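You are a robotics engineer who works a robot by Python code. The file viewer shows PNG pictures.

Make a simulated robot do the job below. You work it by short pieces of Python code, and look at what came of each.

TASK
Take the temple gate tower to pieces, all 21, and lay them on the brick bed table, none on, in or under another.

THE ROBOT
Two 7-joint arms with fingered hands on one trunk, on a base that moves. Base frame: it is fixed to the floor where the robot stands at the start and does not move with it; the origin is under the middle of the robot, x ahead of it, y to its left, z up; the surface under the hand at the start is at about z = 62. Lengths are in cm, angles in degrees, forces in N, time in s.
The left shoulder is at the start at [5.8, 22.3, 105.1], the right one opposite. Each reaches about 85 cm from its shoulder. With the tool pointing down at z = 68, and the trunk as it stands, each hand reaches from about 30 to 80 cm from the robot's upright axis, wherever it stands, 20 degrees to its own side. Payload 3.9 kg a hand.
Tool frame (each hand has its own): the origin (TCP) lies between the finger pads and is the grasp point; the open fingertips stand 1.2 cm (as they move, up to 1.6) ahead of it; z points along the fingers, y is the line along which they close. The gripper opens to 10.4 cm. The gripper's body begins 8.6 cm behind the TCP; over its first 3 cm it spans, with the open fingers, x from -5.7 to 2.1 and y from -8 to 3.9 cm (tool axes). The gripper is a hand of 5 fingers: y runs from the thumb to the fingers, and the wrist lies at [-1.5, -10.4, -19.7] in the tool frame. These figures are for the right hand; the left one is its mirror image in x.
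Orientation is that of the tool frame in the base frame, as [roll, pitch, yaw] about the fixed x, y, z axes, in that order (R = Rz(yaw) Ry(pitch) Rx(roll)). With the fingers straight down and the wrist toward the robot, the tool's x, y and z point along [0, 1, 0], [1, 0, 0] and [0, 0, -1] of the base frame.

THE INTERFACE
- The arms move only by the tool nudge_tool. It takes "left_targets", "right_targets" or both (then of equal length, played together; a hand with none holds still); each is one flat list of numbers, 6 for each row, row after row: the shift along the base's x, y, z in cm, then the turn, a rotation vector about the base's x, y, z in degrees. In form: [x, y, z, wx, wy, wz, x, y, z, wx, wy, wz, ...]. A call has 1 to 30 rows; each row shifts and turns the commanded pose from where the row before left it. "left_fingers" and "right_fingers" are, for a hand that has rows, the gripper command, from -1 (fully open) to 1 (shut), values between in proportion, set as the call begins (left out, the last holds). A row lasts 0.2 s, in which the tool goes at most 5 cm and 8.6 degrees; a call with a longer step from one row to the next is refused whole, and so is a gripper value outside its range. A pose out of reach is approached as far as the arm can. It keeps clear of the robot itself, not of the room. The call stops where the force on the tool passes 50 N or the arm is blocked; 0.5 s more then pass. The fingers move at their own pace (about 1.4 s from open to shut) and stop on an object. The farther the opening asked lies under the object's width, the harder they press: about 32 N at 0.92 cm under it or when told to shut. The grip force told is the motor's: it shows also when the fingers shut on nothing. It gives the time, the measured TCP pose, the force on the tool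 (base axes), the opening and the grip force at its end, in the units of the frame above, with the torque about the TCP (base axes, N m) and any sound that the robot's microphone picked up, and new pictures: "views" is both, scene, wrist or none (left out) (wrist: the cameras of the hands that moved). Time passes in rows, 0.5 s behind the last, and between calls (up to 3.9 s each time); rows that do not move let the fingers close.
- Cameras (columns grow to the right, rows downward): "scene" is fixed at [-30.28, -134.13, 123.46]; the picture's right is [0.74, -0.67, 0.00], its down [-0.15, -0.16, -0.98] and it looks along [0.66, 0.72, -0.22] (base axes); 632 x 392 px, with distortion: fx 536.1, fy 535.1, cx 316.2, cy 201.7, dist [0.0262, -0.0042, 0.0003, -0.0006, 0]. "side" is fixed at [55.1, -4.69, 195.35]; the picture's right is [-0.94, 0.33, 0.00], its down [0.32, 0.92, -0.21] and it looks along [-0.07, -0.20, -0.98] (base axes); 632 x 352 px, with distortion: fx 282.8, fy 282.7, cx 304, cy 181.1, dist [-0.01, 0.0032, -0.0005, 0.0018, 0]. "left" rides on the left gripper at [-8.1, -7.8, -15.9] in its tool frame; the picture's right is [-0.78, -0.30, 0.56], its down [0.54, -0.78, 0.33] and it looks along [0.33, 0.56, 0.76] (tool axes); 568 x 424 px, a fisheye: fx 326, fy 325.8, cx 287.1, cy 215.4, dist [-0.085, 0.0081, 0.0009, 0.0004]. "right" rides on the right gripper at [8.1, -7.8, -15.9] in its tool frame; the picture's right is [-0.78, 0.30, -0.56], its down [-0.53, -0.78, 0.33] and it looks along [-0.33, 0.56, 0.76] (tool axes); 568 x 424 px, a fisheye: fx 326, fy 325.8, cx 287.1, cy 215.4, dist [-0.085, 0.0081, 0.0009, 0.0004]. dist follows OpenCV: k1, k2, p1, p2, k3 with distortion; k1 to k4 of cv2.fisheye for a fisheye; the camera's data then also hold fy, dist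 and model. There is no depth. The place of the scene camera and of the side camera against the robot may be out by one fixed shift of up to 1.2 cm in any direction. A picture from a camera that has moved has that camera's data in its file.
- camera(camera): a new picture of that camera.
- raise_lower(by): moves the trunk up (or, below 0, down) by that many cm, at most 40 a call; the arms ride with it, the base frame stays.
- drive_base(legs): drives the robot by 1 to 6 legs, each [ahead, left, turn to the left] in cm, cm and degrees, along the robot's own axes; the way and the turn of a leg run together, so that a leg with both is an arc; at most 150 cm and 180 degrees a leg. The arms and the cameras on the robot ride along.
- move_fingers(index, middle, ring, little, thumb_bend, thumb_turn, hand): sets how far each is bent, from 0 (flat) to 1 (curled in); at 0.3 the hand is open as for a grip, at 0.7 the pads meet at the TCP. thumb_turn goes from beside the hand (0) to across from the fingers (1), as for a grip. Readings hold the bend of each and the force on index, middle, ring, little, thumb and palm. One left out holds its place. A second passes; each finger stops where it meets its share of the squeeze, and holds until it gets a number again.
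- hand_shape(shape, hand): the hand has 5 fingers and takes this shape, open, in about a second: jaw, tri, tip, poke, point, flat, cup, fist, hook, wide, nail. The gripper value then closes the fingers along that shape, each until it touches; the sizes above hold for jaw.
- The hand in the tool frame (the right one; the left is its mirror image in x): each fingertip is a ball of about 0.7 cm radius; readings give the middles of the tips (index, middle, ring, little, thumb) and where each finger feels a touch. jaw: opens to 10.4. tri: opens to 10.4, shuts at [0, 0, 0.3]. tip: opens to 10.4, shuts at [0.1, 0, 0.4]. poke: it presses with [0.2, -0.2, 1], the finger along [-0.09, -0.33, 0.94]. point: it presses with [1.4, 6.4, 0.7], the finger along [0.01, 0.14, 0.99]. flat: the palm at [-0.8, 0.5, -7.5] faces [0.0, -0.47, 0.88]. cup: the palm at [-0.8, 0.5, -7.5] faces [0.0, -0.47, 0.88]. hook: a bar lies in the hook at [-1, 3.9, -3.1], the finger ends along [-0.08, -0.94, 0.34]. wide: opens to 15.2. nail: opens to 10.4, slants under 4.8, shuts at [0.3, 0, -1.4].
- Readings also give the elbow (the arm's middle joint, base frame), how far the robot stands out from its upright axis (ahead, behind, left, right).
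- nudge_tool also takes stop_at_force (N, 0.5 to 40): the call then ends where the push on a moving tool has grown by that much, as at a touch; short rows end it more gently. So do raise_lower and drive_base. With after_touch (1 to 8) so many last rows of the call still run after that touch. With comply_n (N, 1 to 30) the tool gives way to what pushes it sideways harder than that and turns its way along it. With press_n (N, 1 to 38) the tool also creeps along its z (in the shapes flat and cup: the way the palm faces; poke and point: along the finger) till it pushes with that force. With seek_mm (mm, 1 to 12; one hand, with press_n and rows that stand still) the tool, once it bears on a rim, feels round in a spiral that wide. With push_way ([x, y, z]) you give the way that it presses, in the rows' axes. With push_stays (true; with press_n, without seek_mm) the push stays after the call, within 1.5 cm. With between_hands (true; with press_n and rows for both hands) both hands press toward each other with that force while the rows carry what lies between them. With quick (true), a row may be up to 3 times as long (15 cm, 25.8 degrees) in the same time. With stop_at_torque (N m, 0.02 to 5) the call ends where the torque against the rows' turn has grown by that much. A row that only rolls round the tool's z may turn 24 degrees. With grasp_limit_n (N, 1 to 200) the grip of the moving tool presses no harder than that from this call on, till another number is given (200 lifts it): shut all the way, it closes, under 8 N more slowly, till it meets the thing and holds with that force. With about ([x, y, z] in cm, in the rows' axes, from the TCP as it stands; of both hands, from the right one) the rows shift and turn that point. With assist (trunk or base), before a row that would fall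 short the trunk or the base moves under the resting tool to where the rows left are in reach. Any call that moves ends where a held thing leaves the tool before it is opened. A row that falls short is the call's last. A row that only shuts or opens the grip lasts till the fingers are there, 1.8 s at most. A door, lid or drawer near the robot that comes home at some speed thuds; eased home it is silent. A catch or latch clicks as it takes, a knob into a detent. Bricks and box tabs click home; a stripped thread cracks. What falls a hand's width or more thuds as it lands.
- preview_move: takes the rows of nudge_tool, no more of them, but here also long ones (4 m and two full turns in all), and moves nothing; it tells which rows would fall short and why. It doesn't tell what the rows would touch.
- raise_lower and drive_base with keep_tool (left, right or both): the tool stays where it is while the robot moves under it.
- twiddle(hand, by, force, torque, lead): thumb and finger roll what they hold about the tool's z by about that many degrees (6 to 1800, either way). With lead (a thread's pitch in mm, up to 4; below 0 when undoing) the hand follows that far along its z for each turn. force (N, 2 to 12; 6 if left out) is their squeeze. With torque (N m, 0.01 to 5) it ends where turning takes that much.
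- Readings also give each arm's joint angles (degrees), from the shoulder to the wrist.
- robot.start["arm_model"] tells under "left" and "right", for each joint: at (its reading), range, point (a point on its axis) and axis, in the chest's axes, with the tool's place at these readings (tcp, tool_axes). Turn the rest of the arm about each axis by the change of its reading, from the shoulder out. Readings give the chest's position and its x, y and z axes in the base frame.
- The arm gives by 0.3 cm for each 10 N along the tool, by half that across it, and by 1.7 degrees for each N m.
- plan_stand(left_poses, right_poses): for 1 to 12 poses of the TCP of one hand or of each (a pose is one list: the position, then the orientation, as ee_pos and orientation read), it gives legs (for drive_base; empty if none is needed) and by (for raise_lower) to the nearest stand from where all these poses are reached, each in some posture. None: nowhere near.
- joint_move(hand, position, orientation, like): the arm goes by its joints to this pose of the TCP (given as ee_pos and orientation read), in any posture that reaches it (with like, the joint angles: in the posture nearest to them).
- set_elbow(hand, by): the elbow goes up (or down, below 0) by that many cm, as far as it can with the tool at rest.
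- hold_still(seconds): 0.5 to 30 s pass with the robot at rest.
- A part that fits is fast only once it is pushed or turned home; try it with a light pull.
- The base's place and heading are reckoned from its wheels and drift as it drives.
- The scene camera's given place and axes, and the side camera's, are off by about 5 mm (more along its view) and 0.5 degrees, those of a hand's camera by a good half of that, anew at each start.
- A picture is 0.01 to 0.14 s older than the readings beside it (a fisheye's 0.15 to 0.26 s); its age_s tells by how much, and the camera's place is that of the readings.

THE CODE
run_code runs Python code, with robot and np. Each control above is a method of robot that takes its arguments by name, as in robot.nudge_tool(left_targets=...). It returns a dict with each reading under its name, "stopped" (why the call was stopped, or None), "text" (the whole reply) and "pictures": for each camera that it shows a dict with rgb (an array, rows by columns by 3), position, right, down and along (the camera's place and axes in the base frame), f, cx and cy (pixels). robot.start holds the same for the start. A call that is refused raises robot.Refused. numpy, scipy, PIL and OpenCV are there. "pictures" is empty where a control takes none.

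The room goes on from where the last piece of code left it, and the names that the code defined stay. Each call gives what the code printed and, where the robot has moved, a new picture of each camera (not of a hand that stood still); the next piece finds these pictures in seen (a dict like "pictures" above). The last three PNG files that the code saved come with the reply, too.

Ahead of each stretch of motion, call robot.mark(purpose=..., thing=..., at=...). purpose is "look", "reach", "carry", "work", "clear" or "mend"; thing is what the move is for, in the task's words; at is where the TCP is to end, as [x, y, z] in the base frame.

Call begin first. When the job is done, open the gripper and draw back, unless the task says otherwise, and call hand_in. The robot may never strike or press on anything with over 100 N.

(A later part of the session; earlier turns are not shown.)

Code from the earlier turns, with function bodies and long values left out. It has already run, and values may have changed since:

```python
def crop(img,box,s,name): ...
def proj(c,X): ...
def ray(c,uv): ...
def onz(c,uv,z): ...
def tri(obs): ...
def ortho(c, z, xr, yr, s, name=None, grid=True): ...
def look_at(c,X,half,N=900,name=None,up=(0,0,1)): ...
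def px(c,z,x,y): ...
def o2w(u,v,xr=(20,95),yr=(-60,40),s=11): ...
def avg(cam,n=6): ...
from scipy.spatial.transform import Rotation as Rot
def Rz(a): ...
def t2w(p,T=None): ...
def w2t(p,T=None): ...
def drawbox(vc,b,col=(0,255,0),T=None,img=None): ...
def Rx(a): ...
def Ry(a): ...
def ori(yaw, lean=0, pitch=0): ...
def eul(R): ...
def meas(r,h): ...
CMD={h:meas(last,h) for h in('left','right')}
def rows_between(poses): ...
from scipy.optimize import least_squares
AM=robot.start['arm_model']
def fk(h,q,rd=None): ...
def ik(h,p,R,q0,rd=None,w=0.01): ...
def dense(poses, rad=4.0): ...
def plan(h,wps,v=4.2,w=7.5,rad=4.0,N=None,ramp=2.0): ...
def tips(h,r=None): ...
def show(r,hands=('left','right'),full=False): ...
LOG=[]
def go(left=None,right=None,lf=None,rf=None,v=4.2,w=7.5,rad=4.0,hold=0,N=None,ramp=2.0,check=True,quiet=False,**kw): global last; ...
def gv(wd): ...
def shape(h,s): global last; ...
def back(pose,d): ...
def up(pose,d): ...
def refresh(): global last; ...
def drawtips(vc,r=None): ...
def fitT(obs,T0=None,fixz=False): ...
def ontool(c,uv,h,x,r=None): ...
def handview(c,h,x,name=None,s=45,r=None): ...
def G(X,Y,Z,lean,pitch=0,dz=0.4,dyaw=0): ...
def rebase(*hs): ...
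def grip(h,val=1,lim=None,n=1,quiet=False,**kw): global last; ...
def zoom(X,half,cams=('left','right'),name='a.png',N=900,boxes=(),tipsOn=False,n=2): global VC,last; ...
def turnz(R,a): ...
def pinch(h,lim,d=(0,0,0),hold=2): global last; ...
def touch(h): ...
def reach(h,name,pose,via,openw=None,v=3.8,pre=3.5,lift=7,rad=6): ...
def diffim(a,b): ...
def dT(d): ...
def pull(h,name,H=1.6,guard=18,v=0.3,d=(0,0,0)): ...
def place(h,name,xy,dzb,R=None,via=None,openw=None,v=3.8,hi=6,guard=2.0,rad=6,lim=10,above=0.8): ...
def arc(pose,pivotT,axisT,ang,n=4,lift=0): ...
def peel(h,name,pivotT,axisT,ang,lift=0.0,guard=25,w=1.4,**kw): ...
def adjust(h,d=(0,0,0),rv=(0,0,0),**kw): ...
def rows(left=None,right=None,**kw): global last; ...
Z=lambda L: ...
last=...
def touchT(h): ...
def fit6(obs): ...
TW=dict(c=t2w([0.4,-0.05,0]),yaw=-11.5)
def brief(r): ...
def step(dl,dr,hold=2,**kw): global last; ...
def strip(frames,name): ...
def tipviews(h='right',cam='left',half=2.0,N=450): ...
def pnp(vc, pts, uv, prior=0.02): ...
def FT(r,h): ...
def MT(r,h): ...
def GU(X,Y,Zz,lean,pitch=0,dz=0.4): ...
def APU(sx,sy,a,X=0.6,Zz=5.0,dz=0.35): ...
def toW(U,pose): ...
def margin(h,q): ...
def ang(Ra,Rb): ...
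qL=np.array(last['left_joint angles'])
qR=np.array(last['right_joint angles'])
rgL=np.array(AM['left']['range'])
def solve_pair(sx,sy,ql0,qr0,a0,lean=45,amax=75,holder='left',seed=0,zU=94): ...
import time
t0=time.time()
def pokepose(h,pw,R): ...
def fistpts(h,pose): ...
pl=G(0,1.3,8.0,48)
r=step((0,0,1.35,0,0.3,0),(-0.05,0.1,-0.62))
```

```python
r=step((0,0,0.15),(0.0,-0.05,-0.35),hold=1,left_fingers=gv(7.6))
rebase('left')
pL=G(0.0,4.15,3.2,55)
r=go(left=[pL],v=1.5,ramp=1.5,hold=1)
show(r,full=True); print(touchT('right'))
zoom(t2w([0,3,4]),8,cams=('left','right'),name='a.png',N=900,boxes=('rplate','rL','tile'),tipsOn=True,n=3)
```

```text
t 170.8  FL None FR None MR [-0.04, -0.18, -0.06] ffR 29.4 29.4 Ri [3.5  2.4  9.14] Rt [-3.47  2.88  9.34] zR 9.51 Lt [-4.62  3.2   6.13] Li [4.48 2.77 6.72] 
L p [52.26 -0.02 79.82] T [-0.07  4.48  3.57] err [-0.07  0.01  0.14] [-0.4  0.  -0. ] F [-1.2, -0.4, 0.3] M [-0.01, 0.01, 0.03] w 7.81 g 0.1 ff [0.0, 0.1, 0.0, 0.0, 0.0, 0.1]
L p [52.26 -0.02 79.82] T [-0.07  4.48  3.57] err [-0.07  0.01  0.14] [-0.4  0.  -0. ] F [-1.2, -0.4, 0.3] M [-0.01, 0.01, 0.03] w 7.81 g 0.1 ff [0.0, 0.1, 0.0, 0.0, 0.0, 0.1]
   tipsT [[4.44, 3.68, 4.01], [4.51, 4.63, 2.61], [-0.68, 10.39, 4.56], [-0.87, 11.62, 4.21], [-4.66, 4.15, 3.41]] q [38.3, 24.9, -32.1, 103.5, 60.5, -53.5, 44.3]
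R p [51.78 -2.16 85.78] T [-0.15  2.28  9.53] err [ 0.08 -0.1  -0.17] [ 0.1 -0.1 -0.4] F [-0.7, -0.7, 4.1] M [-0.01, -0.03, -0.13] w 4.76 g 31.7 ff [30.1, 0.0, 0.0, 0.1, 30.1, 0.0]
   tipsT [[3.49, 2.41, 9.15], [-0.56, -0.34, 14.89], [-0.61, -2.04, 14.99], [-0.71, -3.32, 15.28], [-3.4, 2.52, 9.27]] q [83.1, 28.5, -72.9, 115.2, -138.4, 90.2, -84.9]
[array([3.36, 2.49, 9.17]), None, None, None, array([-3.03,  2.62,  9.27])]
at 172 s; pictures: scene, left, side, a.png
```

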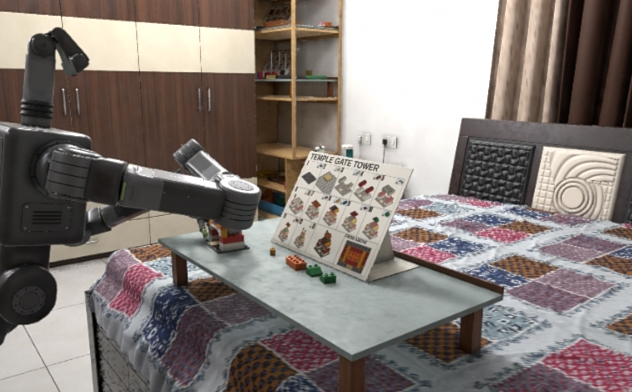

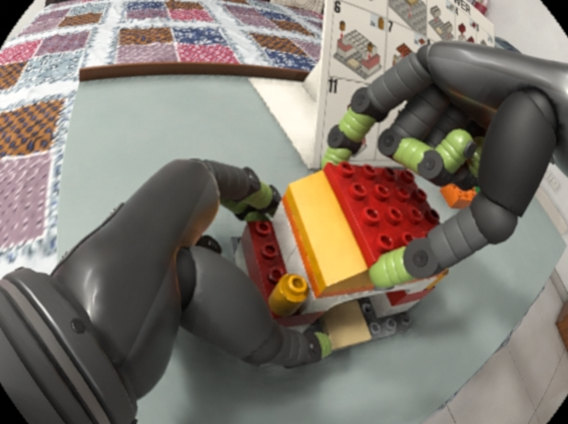

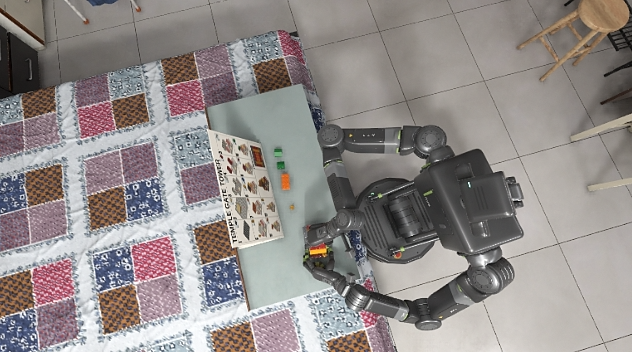

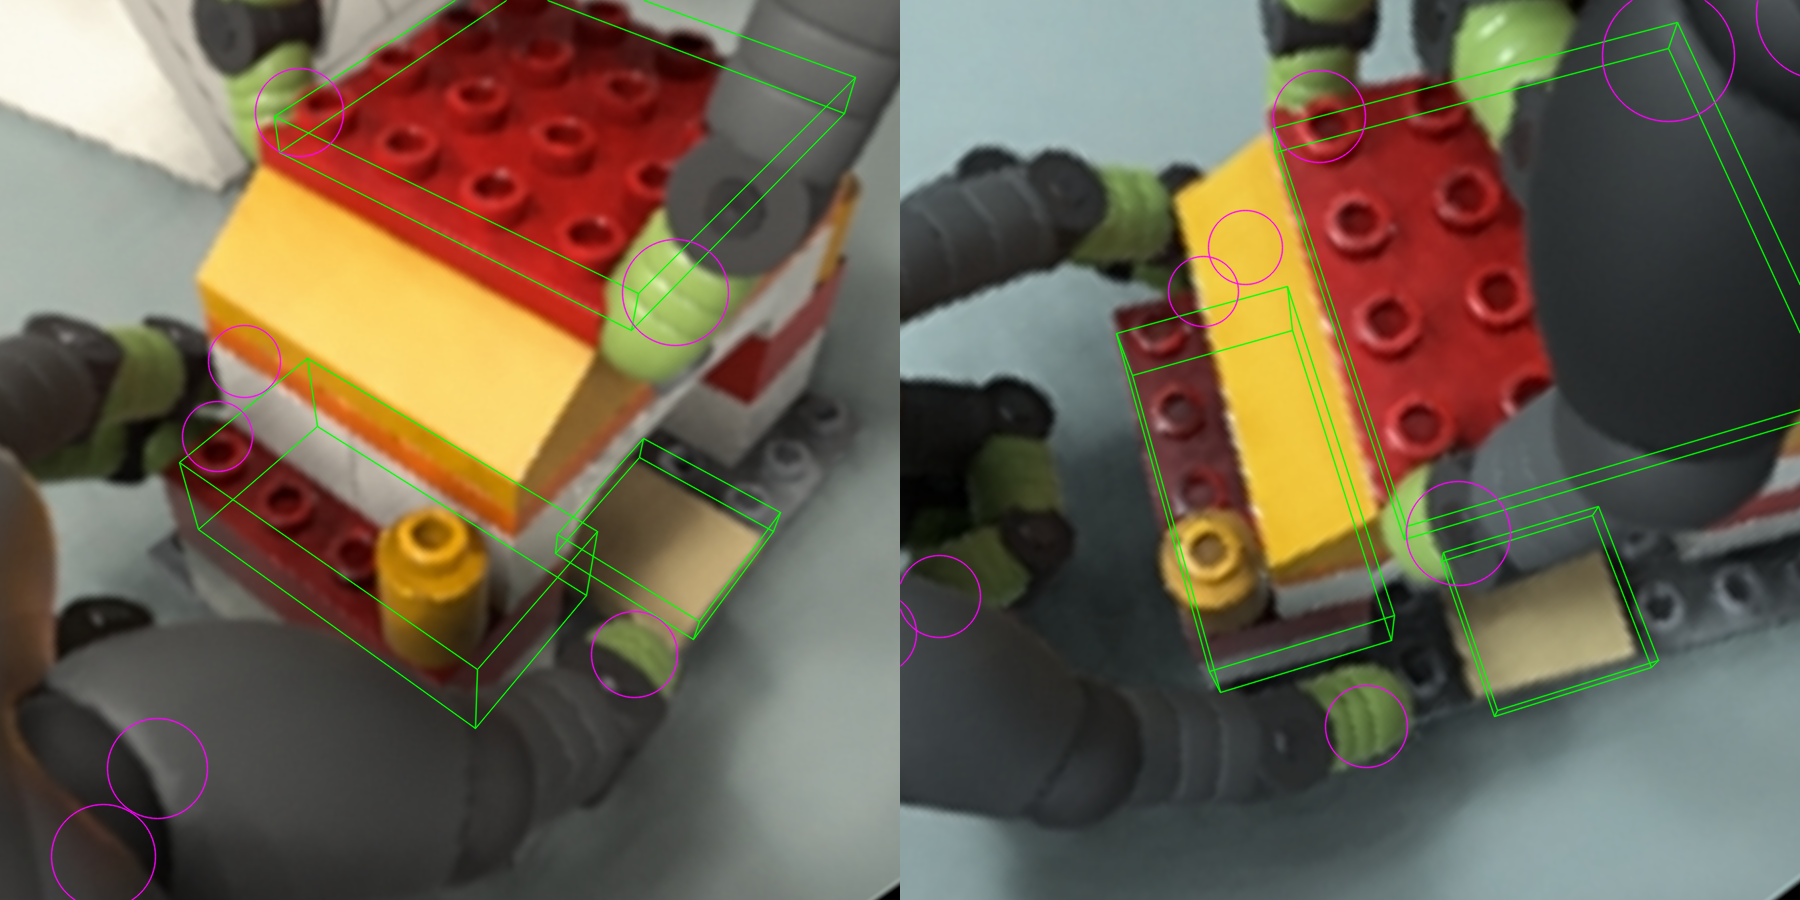

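```python
p,R=CMD['left']
r=go(left=[(p+dT([0.1,0.4,-0.3]),R)],lf=1,v=0.6,ramp=0.7,hold=4,grasp_limit_n=200)
show(r,full=True); print(touchT('left'),FT(r,'left'),FT(r,'right'))
```

```text
L p [52.48  0.31 79.46] T [0.09 4.84 3.21] err [-0.02 -0.04  0.08] [-0.4  0.  -0. ] F [-0.4, -0.4, 0.1] M [-0.01, -0.04, -0.01] w 5.04 g 31.6 ff [15.6, 15.8, 0.0, 0.1, 31.3, 0.0]
L p [52.48  0.31 79.46] T [0.09 4.84 3.21] err [-0.02 -0.04  0.08] [-0.4  0.  -0. ] F [-0.4, -0.4, 0.1] M [-0.01, -0.04, -0.01] w 5.04 g 31.6 ff [15.6, 15.8, 0.0, 0.1, 31.3, 0.0]
   tipsT [[3.73, 4.04, 3.68], [3.75, 4.99, 2.21], [-0.69, 11.09, 4.68], [-0.7, 12.39, 4.07], [-3.55, 4.57, 3.03]] q [38.3, 25.2, -31.9, 102.7, 61.4, -53.1, 43.2]
R p [51.77 -2.14 85.8 ] T [-0.16  2.3   9.55] err [ 0.07 -0.08 -0.15] [ 0.2  0.1 -0.6] F [0.3, 0.8, 3.8] M [0.05, 0.07, -0.13] w 4.79 g 31.6 ff [30.2, 0.1, 0.0, 0.0, 30.0, 0.0]
   tipsT [[3.47, 2.41, 9.16], [-0.56, -0.33, 14.91], [-0.61, -2.03, 15.0], [-0.72, -3.31, 15.29], [-3.34, 2.5, 9.25]] q [83.1, 28.4, -72.8, 115.1, -138.2, 90.3, -84.9]
[array([3.34, 4.04, 3.58]), array([3.28, 4.95, 2.26]), None, None, array([-3.09,  4.6 ,  3.06])] [ 0.29 -0.29 -0.14] [-0.23  0.92  4.34]
at 174 s; pictures: scene, left, side
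```

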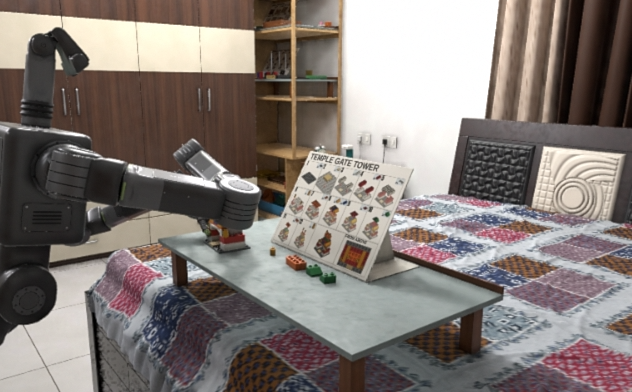

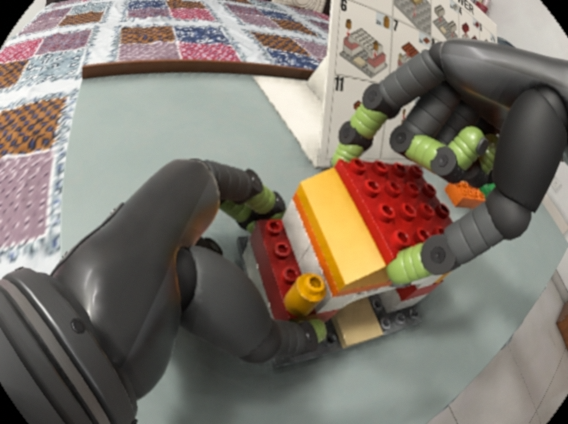

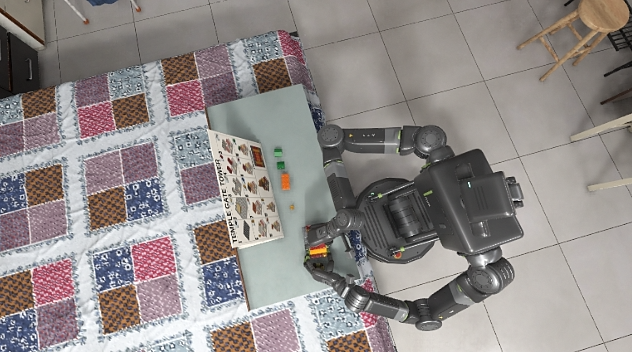

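```python
robot.mark(purpose='work',thing='arches with the roof (off the pillars)',at=(CMD['right'][0]+[0,0,1.2]).tolist())
r=step((0,0,-0.9),(0,0,0.6))
print(FT(r,'right'),MT(r,'right'),FT(r,'left'),MT(r,'left'))
for k in range(4):
    if r['stopped'] or r.get('heard') or FT(r,'right')[2]<-13: break
    r=step((0,0,-0.1 if FT(r,'left')[2]<17 else 0),(0,-0.03,0.14))
    print(FT(r,'right'),MT(r,'right'),FT(r,'left'),MT(r,'left'))
```

```text
t 174.7  FL [-1.11, -1.85, 11.69] FR [2.08, 1.85, -3.65] MR [0.01, 0.04, -0.15] ffR 30.5 28.7 Ri [3.41 2.33 9.22] Rt [-3.4   2.4   9.35] zR 9.63 Lt [-3.41  4.39  2.98] Li [3.65 3.98 3.62] 
[ 1.71  2.2  -3.65] [  0.25   4.12 -15.  ] [-0.75 -2.02 11.69] [ -5.02 -22.29  -4.  ]
t 175.4  FL [-2.43, -1.73, 13.92] FR [2.64, 2.37, -6.39] MR [0.0, 0.06, -0.11] ffR 30.7 28.0 Ri [3.63 2.36 9.32] Rt [-3.4   2.39  9.37] zR 9.65 Lt [-3.58  4.38  2.92] Li [3.61 4.   3.5 ] 
[ 2.16  2.81 -6.39] [ -1.09   5.9  -11.  ] [-2.07 -2.14 13.92] [ -3.42 -19.96  -1.  ]
t 176.1  FL [-2.76, -0.44, 15.22] FR [3.25, 2.26, -9.46] MR [0.01, -0.02, -0.11] ffR 30.2 27.5 Ri [3.65 2.35 9.4 ] Rt [-3.38  2.37  9.45] zR 9.73 Lt [-3.61  4.63  2.9 ] Li [3.58 4.1  3.59] 
[ 2.78  2.81 -9.46] [  1.35  -1.78 -11.  ] [-2.63 -0.94 15.22] [-8.12 -5.57  5.  ]
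t 176.8  FL [-3.74, -1.97, 16.21] FR [3.53, 3.65, -10.15] MR [-0.03, -0.03, -0.12] ffR 30.1 27.2 Ri [3.64 2.32 9.5 ] Rt [-3.39  2.34  9.55] zR 9.83 Lt [-3.52  4.68  3.  ] Li [3.58 4.09 3.56] 
[  2.81   4.23 -10.15] [ -2.4  -3.5 -12. ] [-3.32 -2.62 16.21] [-2.22 -4.48  4.  ]
t 177.6 pop, pop FL [-2.66, -0.93, 17.38] FR [2.2, 2.48, -12.72] MR [-0.01, 0.03, -0.18] ffR 29.1 27.5 Ri [3.6  2.31 9.53] Rt [-3.28  2.22  9.62] zR 9.87 Lt [-3.44  4.56  2.96] Li [3.66 3.99 3.52] 
[  1.71   2.84 -12.72] [ -1.53   2.77 -18.  ] [-2.45 -1.4  17.38] [-5.17 -5.03  9.  ]
at 178 s; pictures: scene, right, side
```

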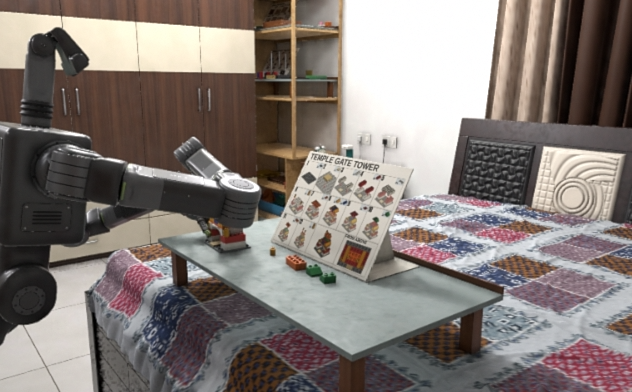

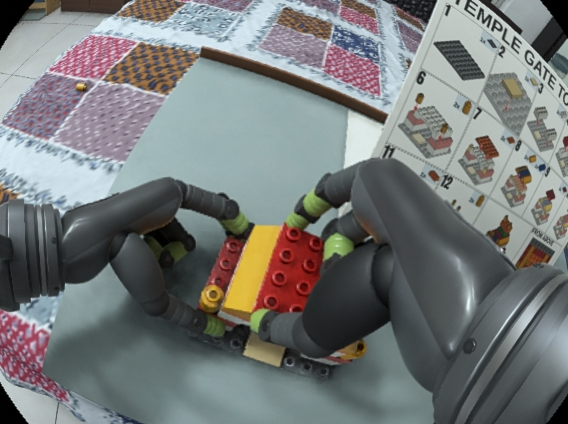

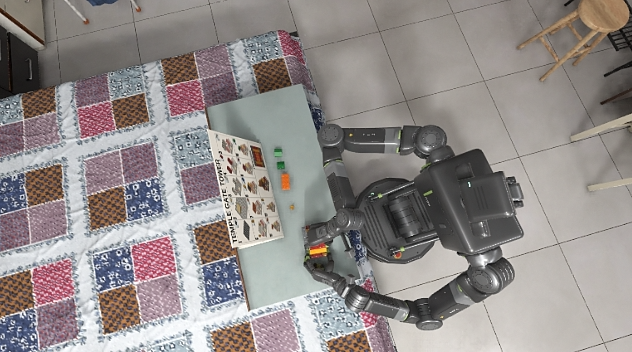

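```python
print(last['right_wrist_force'],last['left_wrist_force'])
zoom(t2w([0,2,5]),8,cams=('left','right'),name='a.png',N=900,n=4)
zoom(t2w([0,0,4]),9,cams=('scene',),name='b.png',N=800,n=6)
```

```text
[1.7, 1.0, -13.6] [-1.7, -1.8, 17.1]
at 178 s; pictures: a.png, b.png
```

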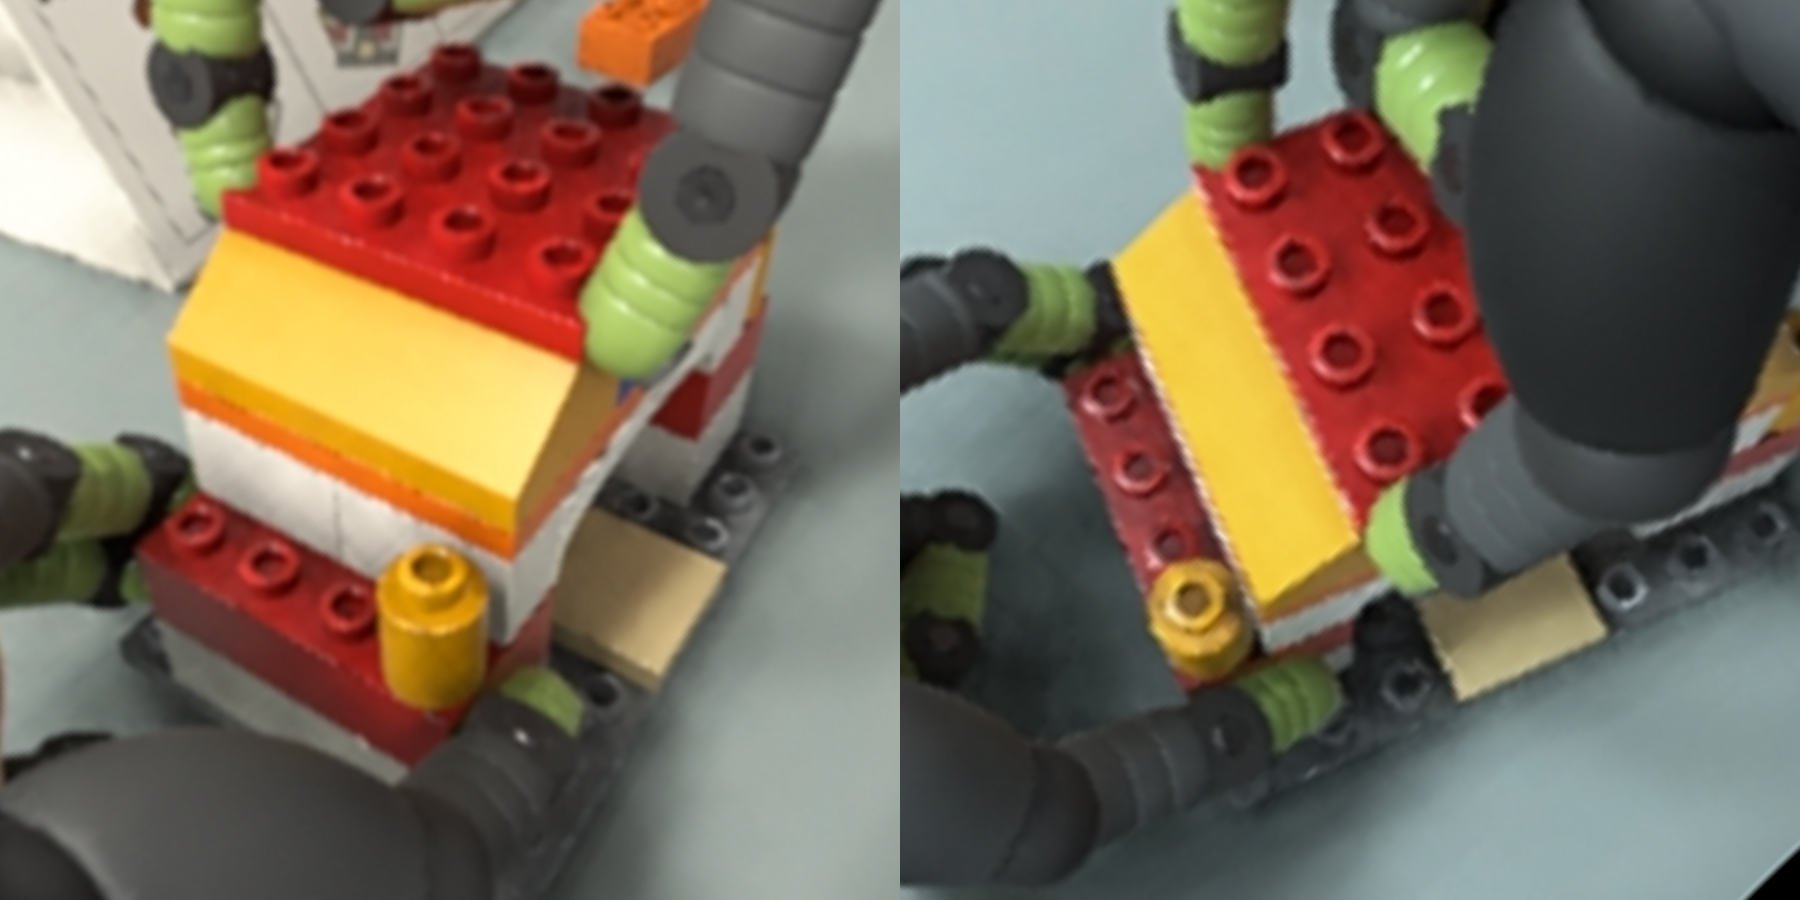

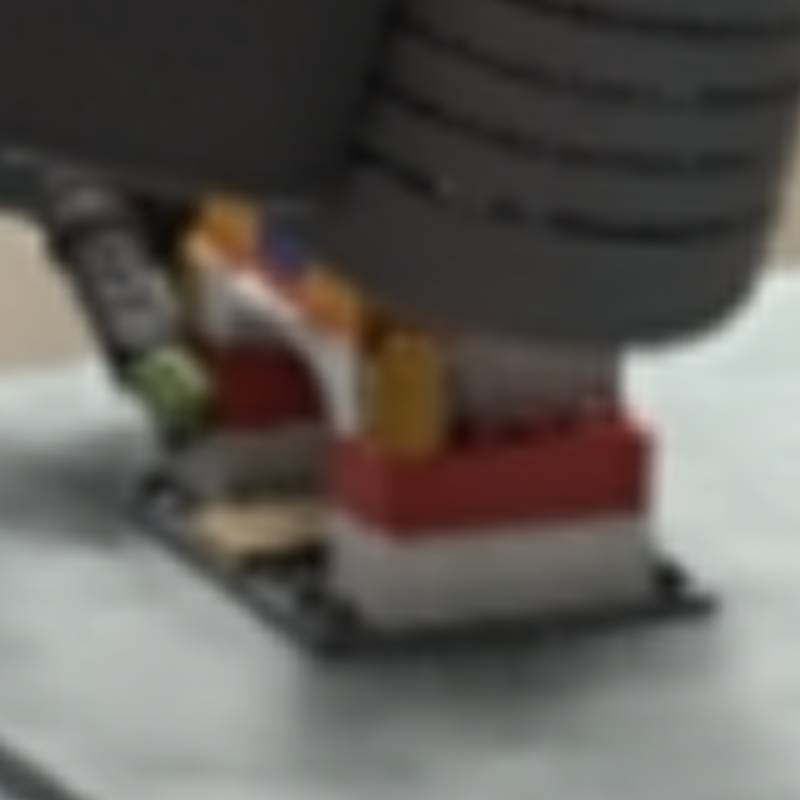

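```python
robot.mark(purpose='reach',thing='left yellow slope (to hold it down)',at=G(0,2.75,7.55,60)[0].tolist())
r=step((0,0,0.95),(0,0.05,-0.65),hold=1)
r=grip('left',gv(8.0),quiet=True); rebase('left')
print(r['right_wrist_force'],w2t(tips('right'))[[0,4]])
r=go(left=[G(0,7.6,9.2,60)],v=2.5,ramp=1.2,quiet=True)
shape('left','tip')
r=go(left=[G(0.0,2.85,7.6,60)],lf=gv(7.8),v=1.8,ramp=1.5,hold=1)
show(r,full=True)
zoom(t2w([0,2,8]),7,cams=('left','right'),name='a.png',N=900,boxes=('rplate',),tipsOn=True,n=3)
```

```text
t 178.2 pop, pop FL None FR None MR [0.02, 0.06, -0.13] ffR 28.0 29.2 Ri [3.58 2.55 9.61] Rt [-3.33  2.38  9.57] zR 9.84 Lt [-3.44  4.58  3.05] Li [3.75 4.07 3.69] 
[0.6, 0.1, -1.1] [[ 3.57  2.57  9.61]
 [-3.3   2.46  9.58]]
left tip [[-0.12, 5.84, 0.3], [0.98, -0.33, -4.24], [2.51, -0.66, -5.6], [3.73, -0.8, -6.19], [-0.04, -5.89, 0.22]] [0.3, 0.9, 0.95, 0.96, 0.3, 0.97] 10.36
L p [52.12 -1.5  83.69] T [0.07 2.99 7.44] err [ 0.03 -0.21 -0.36] [ 0.2 -0.2 -0.7] F [0.0, -0.1, -0.3] M [0.0, 0.0, 0.0] w 7.7 g 0.0 ff [0.1, 0.0, 0.0, 0.0, 0.0, 0.1]
L p [52.12 -1.5  83.69] T [0.07 2.99 7.44] err [ 0.03 -0.21 -0.36] [ 0.2 -0.2 -0.7] F [0.0, -0.1, -0.3] M [0.0, 0.0, 0.0] w 7.7 g 0.0 ff [0.1, 0.0, 0.0, 0.0, 0.0, 0.1]
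   tipsT [[4.63, 2.58, 7.26], [-0.33, 7.58, 9.04], [-0.53, 9.01, 8.05], [-0.64, 10.13, 7.43], [-4.65, 2.75, 7.36]] q [40.7, 23.5, -31.0, 105.0, 62.6, -54.8, 47.6]
R p [51.75 -2.24 86.08] T [-0.16  2.2   9.83] err [ 0.07 -0.12 -0.38] [-0.1  0.2 -0.2] F [-0.7, -0.7, -2.8] M [0.02, 0.02, 0.02] w 4.83 g 31.8 ff [28.2, 0.1, 0.0, 0.0, 28.0, 0.0]
   tipsT [[3.56, 2.56, 9.6], [-0.54, -0.4, 15.2], [-0.58, -2.11, 15.3], [-0.68, -3.39, 15.6], [-3.33, 2.73, 9.65]] q [83.6, 28.7, -72.6, 115.3, -137.5, 90.4, -85.2]
at 185 s; pictures: scene, left, side, a.png
```

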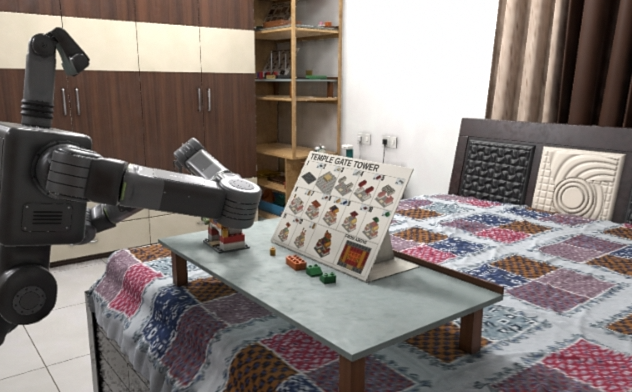

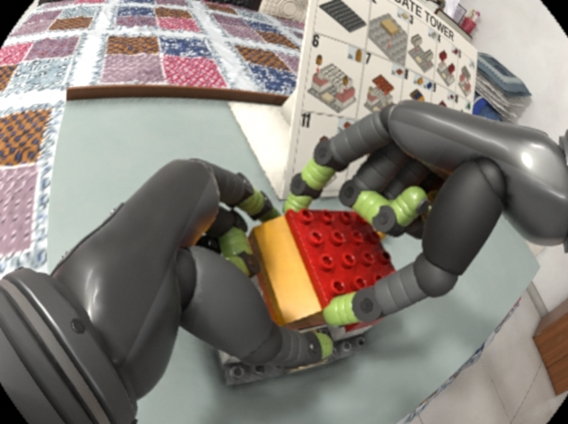

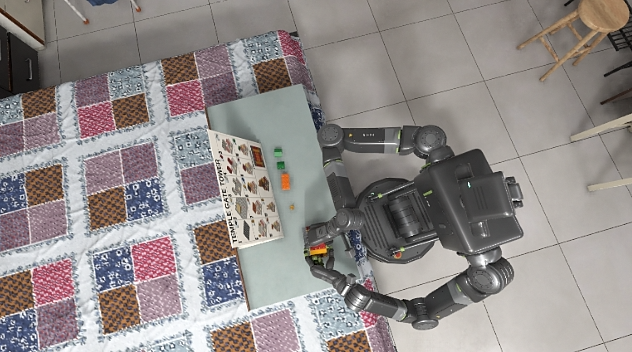

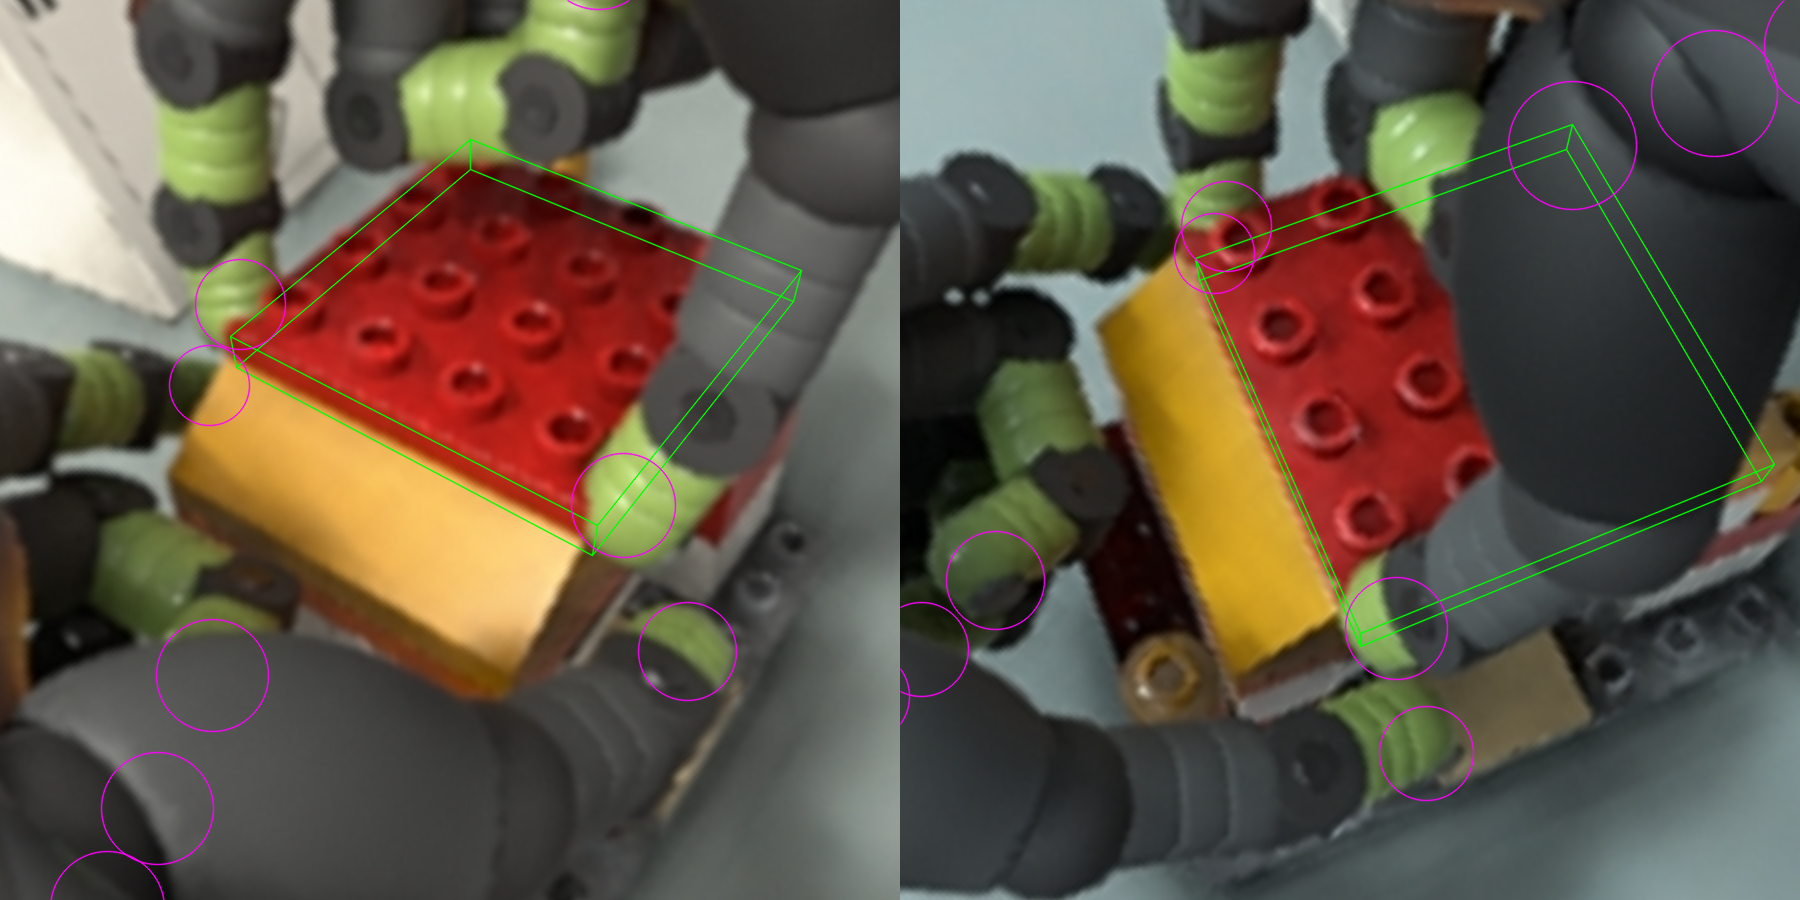

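```python
r=step((0,0.25,0.35),(0,0,-0.2),hold=1)
r=grip('left',1,lim=200,n=4)
print(touchT('left'),touchT('right'),FT(r,'left'),FT(r,'right'))
zoom(t2w([0,2,8]),7,cams=('left','right'),name='a.png',N=900,boxes=('rplate',),tipsOn=True,n=3)
```

```text
t 185.5  FL None FR None MR [0.0, 0.0, -0.01] ffR 28.3 28.0 Ri [3.71 2.43 9.52] Rt [-3.4   2.54  9.62] zR 9.75 Lt [-4.58  2.91  7.71] Li [4.69 2.74 7.61] 
L p [52.16 -1.29 84.07] T [0.07 3.21 7.82] err [ 0.02 -0.25 -0.33] [ 0.2 -0.2 -0.7] F [-1.9, -1.6, 1.5] M [-0.06, -0.15, -0.08] w 4.86 g 31.0 ff [29.6, 0.0, 0.1, 0.0, 30.8, 0.0]
   tipsT [[3.65, 2.97, 7.6], [-0.15, 8.5, 9.88], [-0.45, 9.98, 8.93], [-0.42, 10.97, 8.12], [-3.46, 2.98, 7.65]] q [41.0, 23.7, -30.8, 105.4, 62.8, -55.3, 48.1]
[array([3.38, 2.86, 7.56]), None, None, None, array([-3.  ,  2.99,  7.66])] [array([3.41, 2.51, 9.65]), None, None, None, array([-2.95,  2.62,  9.7 ])] [ 0.07 -0.14  0.26] [-0.3   0.14 -1.28]
at 188 s; pictures: scene, left, side, a.png
```

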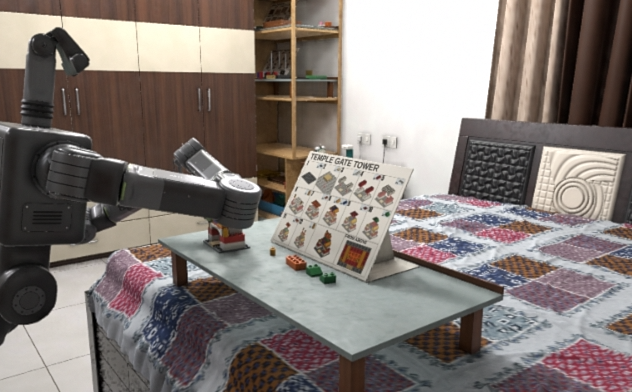

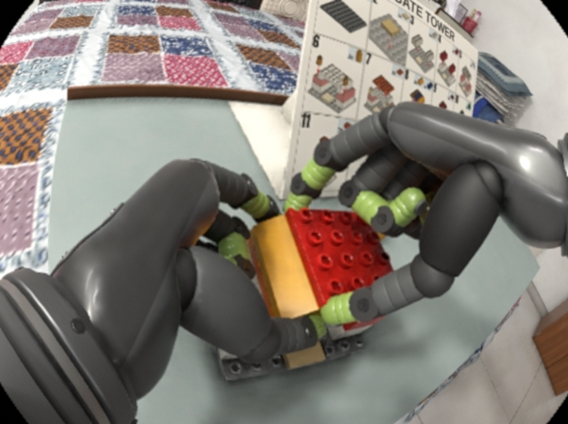

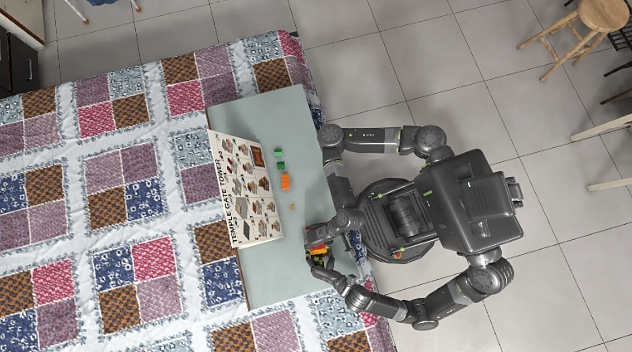

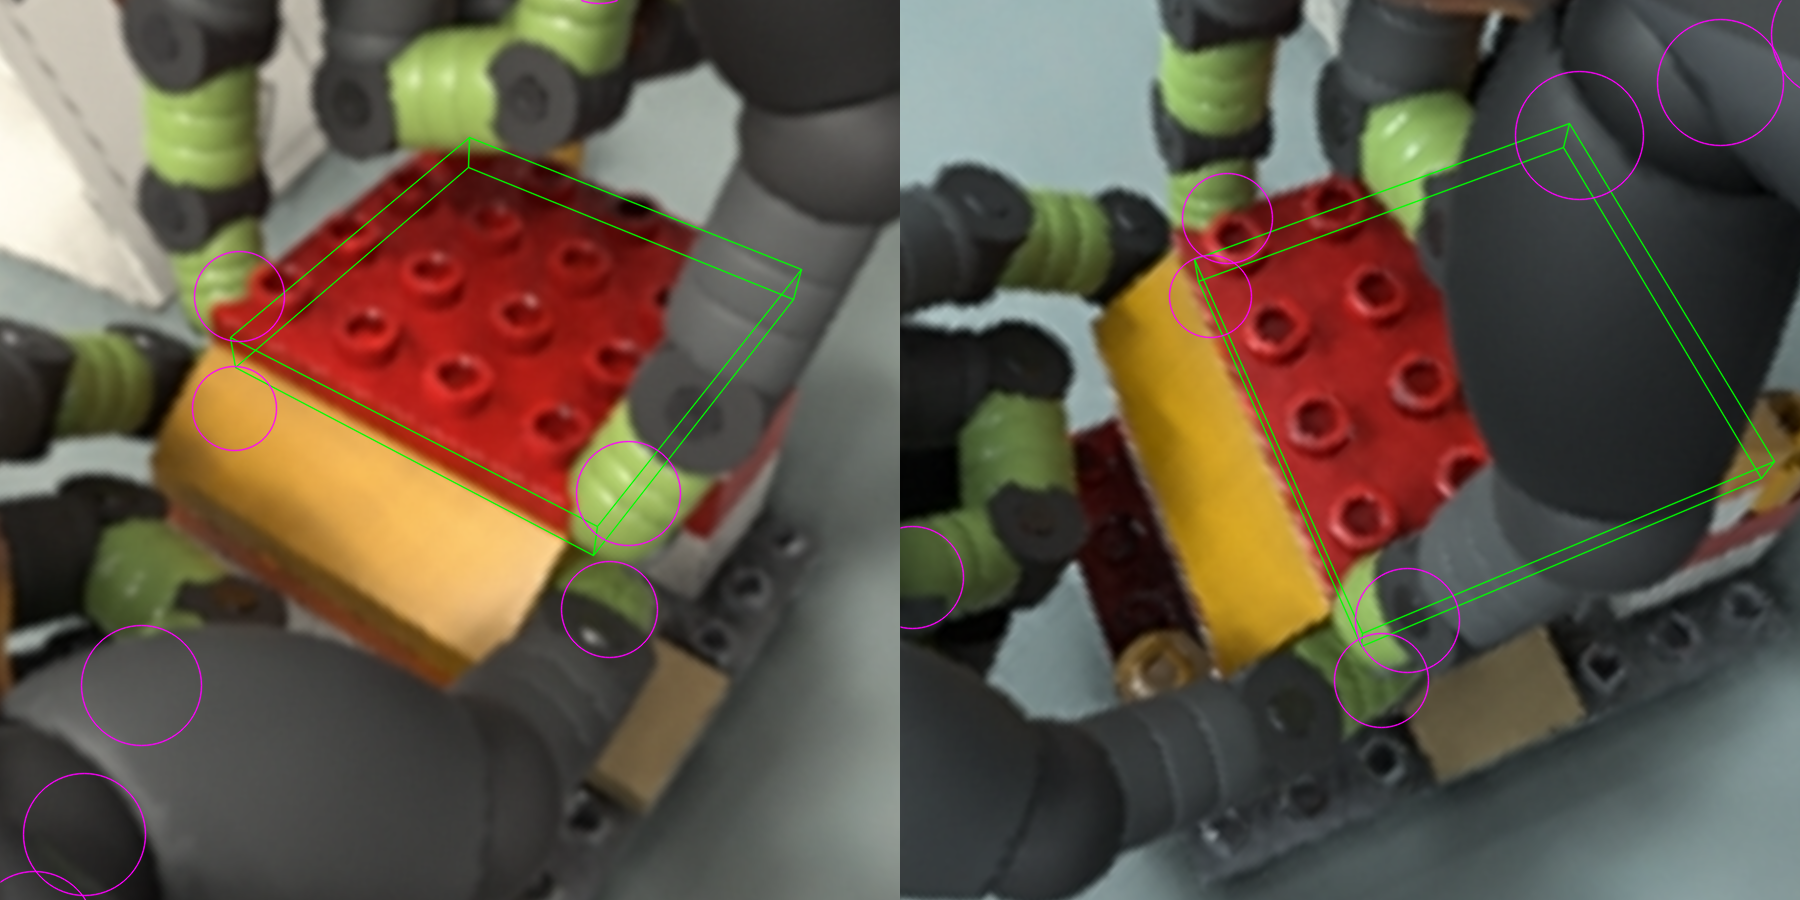

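```python
r=step((0,0,0.08),(0,0,-0.35),hold=2,left_fingers=gv(6.9))
r=grip('left',1,lim=200,n=3)
print(touchT('left'),touchT('right'),FT(r,'left'),FT(r,'right'),r.get('heard'))
```

```text
t 189.0  FL [-0.07, -0.24, 0.29] FR [-0.31, 1.34, 2.28] MR [-0.01, -0.02, 0.01] ffR 29.1 29.8 Ri [3.57 2.64 9.39] Rt [-3.31  2.63  9.4 ] zR 9.61 Lt [-4.46  3.25  7.74] Li [4.43 3.14 7.61] 
L p [52.26 -1.27 84.  ] T [0.16 3.25 7.75] err [ 0.12 -0.23 -0.48] [ 0.2 -0.1 -0.6] F [-0.9, 0.3, -0.8] M [0.0, 0.07, -0.03] w 5.02 g 32.4 ff [29.8, 0.0, 0.1, 0.0, 30.5, 0.0]
   tipsT [[3.82, 2.77, 7.56], [-0.09, 8.5, 9.78], [-0.43, 9.88, 8.75], [-0.47, 10.98, 8.03], [-3.24, 2.92, 7.59]] q [41.2, 23.8, -30.7, 105.2, 63.0, -55.4, 48.0]
[array([3.53, 2.85, 7.66]), None, None, None, array([-2.83,  3.  ,  7.61])] [array([3.44, 2.54, 9.31]), None, None, None, array([-3.01,  2.64,  9.54])] [0.29 0.09 0.11] [-0.6   0.56  2.82] None
at 191 s; pictures: scene, side
```

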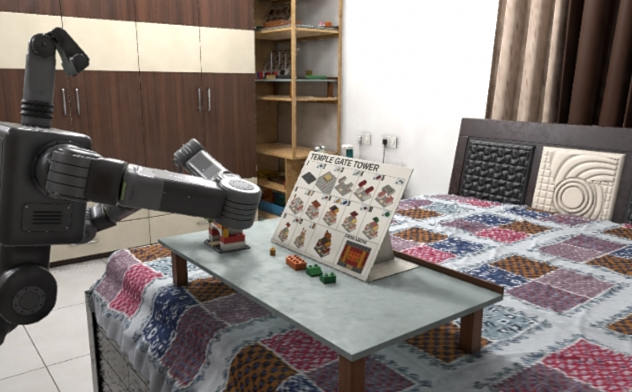

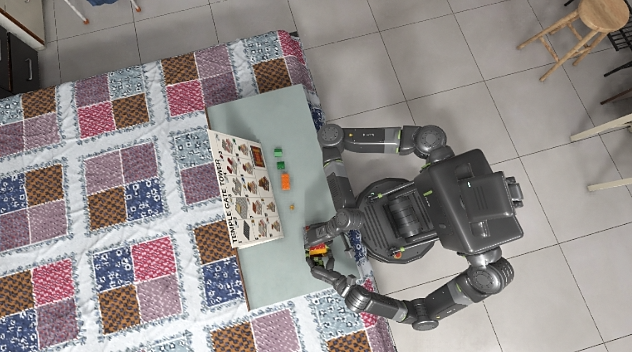

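```python
def tug(hu,hd,Fmax=15.5,first=(0.65,0.65),inc=0.13,n=6,hold=3,net=1.5):
    # hu pulls up, hd presses down; stop on a pop
    def st(du,dd,hold):
        d={hu:du,hd:dd}; r=step(d['left'],d['right'],hold=hold)
        print('    ',FT(r,hu).round(1),MT(r,hu).round(),FT(r,hd).round(1),MT(r,hd).round()); return r
    r=last
    if first: r=st((0,0,first[0]),(0,0,-first[1]),2)
    for k in range(n):
        if (first or k) and (r['stopped'] or r.get('heard')): break
        Fu=FT(r,hu); Fd=FT(r,hd)
        if -Fu[2]>Fmax: break
        du=np.clip((Fmax+0.5+Fu[2])*0.035,0.06,inc); dd=np.clip((-Fu[2]+du/0.04+net-Fd[2])*0.06,0,0.3)
        r=st((np.clip(Fu[0]*0.02,-.06,.06),np.clip(Fu[1]*0.02,-.06,.06),du),(0,0,-dd),hold)
    return r
robot.mark(purpose='work',thing='red 4x4 plate',at=(CMD['right'][0]+[0,0,1.2]).tolist())
r=tug('right','left',Fmax=14.5,first=(0.75,0.75),n=4)
```

```text
t 191.3  FL [-2.55, 2.06, 8.05] FR [2.96, -1.74, -7.23] MR [0.0, 0.05, -0.03] ffR 31.0 27.2 Ri [3.67 2.52 9.55] Rt [-3.34  2.43  9.58] zR 9.88 Lt [-3.31  2.93  7.53] Li [3.84 2.85 7.51] 
     [ 3.2 -1.2 -7.2] [-1.  5. -3.] [-2.9  1.6  8. ] [-4. -8. -7.]
t 192.3  FL [-1.31, 1.74, 10.94] FR [1.73, -1.38, -11.03] MR [-0.06, -0.08, -0.12] ffR 29.3 28.5 Ri [3.74 2.71 9.89] Rt [-3.29  2.57  9.95] zR 10.2 Lt [-3.4   2.97  7.64] Li [3.75 2.83 7.66] 
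     [  2.  -1. -11.] [ -4.  -9. -12.] [-1.6  1.5 10.9] [-4.  9. 12.]
t 193.5  FL [0.1, 1.89, 13.5] FR [-0.35, -1.82, -13.97] MR [-0.05, 0.04, -0.05] ffR 28.0 28.7 Ri [3.65 2.55 9.98] Rt [-3.24  2.4  10.09] zR 10.28 Lt [-3.17  2.95  7.72] Li [3.82 2.7  7.85] 
     [ -0.   -1.9 -14. ] [-6.  3. -5.] [-0.2  1.9 13.5] [-8. 13.  6.]
t 194.5  FL [0.57, 1.6, 14.76] FR [-0.42, -1.75, -14.16] MR [-0.01, 0.08, 0.0] ffR 28.7 27.9 Ri [3.75 2.45 9.93] Rt [-3.22  2.37 10.07] zR 10.26 Lt [-3.15  2.96  7.61] Li [3.78 2.81 7.64] 
     [ -0.1  -1.8 -14.2] [-2.  8.  0.] [ 0.3  1.7 14.8] [-9.  2.  3.]
t 195.4  FL [-0.56, 0.85, 14.93] FR [1.22, -1.15, -15.6] MR [-0.05, 0.04, -0.01] ffR 28.3 27.8 Ri [3.64 2.29 9.9 ] Rt [-3.33  2.21 10.04] zR 10.23 Lt [-3.29  2.83  7.6 ] Li [3.64 2.68 7.63] 
     [  1.4  -0.9 -15.6] [-6.  3. -1.] [-0.7  0.7 14.9] [-6.  3.  2.]
at 195 s; pictures: scene, right, left, side
```

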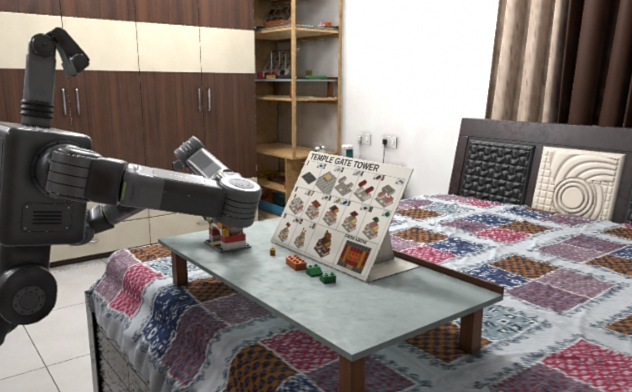

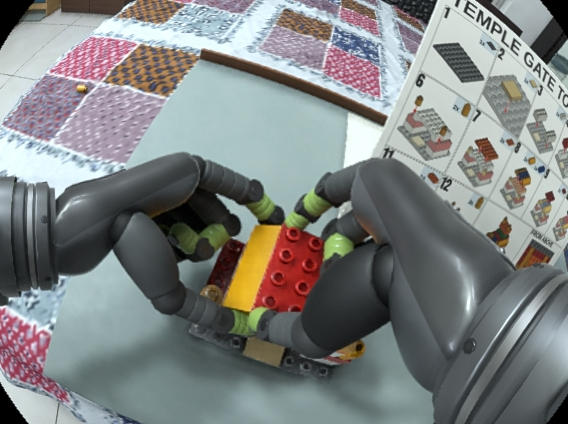

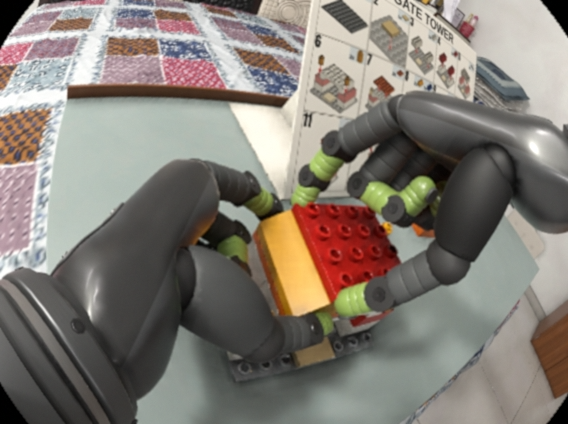

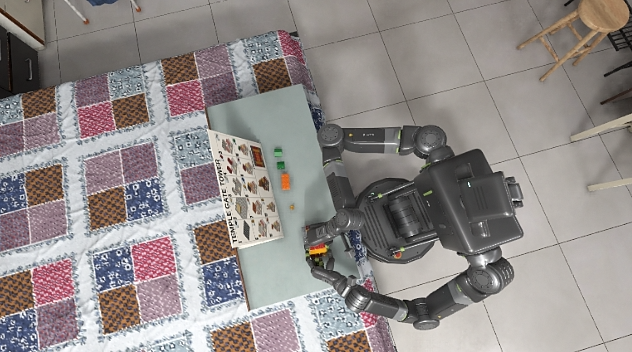

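```python
last=robot.hold_still(seconds=2.0); LOG.append(last); brief(last)
zoom(t2w([0,2,8]),7,cams=('left','right'),name='a.png',N=900,n=4)
```

```text
t 197.4 click, click FL [-1.57, 0.23, 8.27] FR [1.12, 0.39, -0.27] MR [-0.02, 0.0, -0.02] ffR 7.5 9.9 Ri [ 1.97  2.26 10.93] Rt [-1.83  2.33 11.02] zR 11.21 Lt [-3.26  2.84  6.89] Li [3.47 2.63 6.88]
at 197 s; pictures: scene, right, left, side, a.png
```

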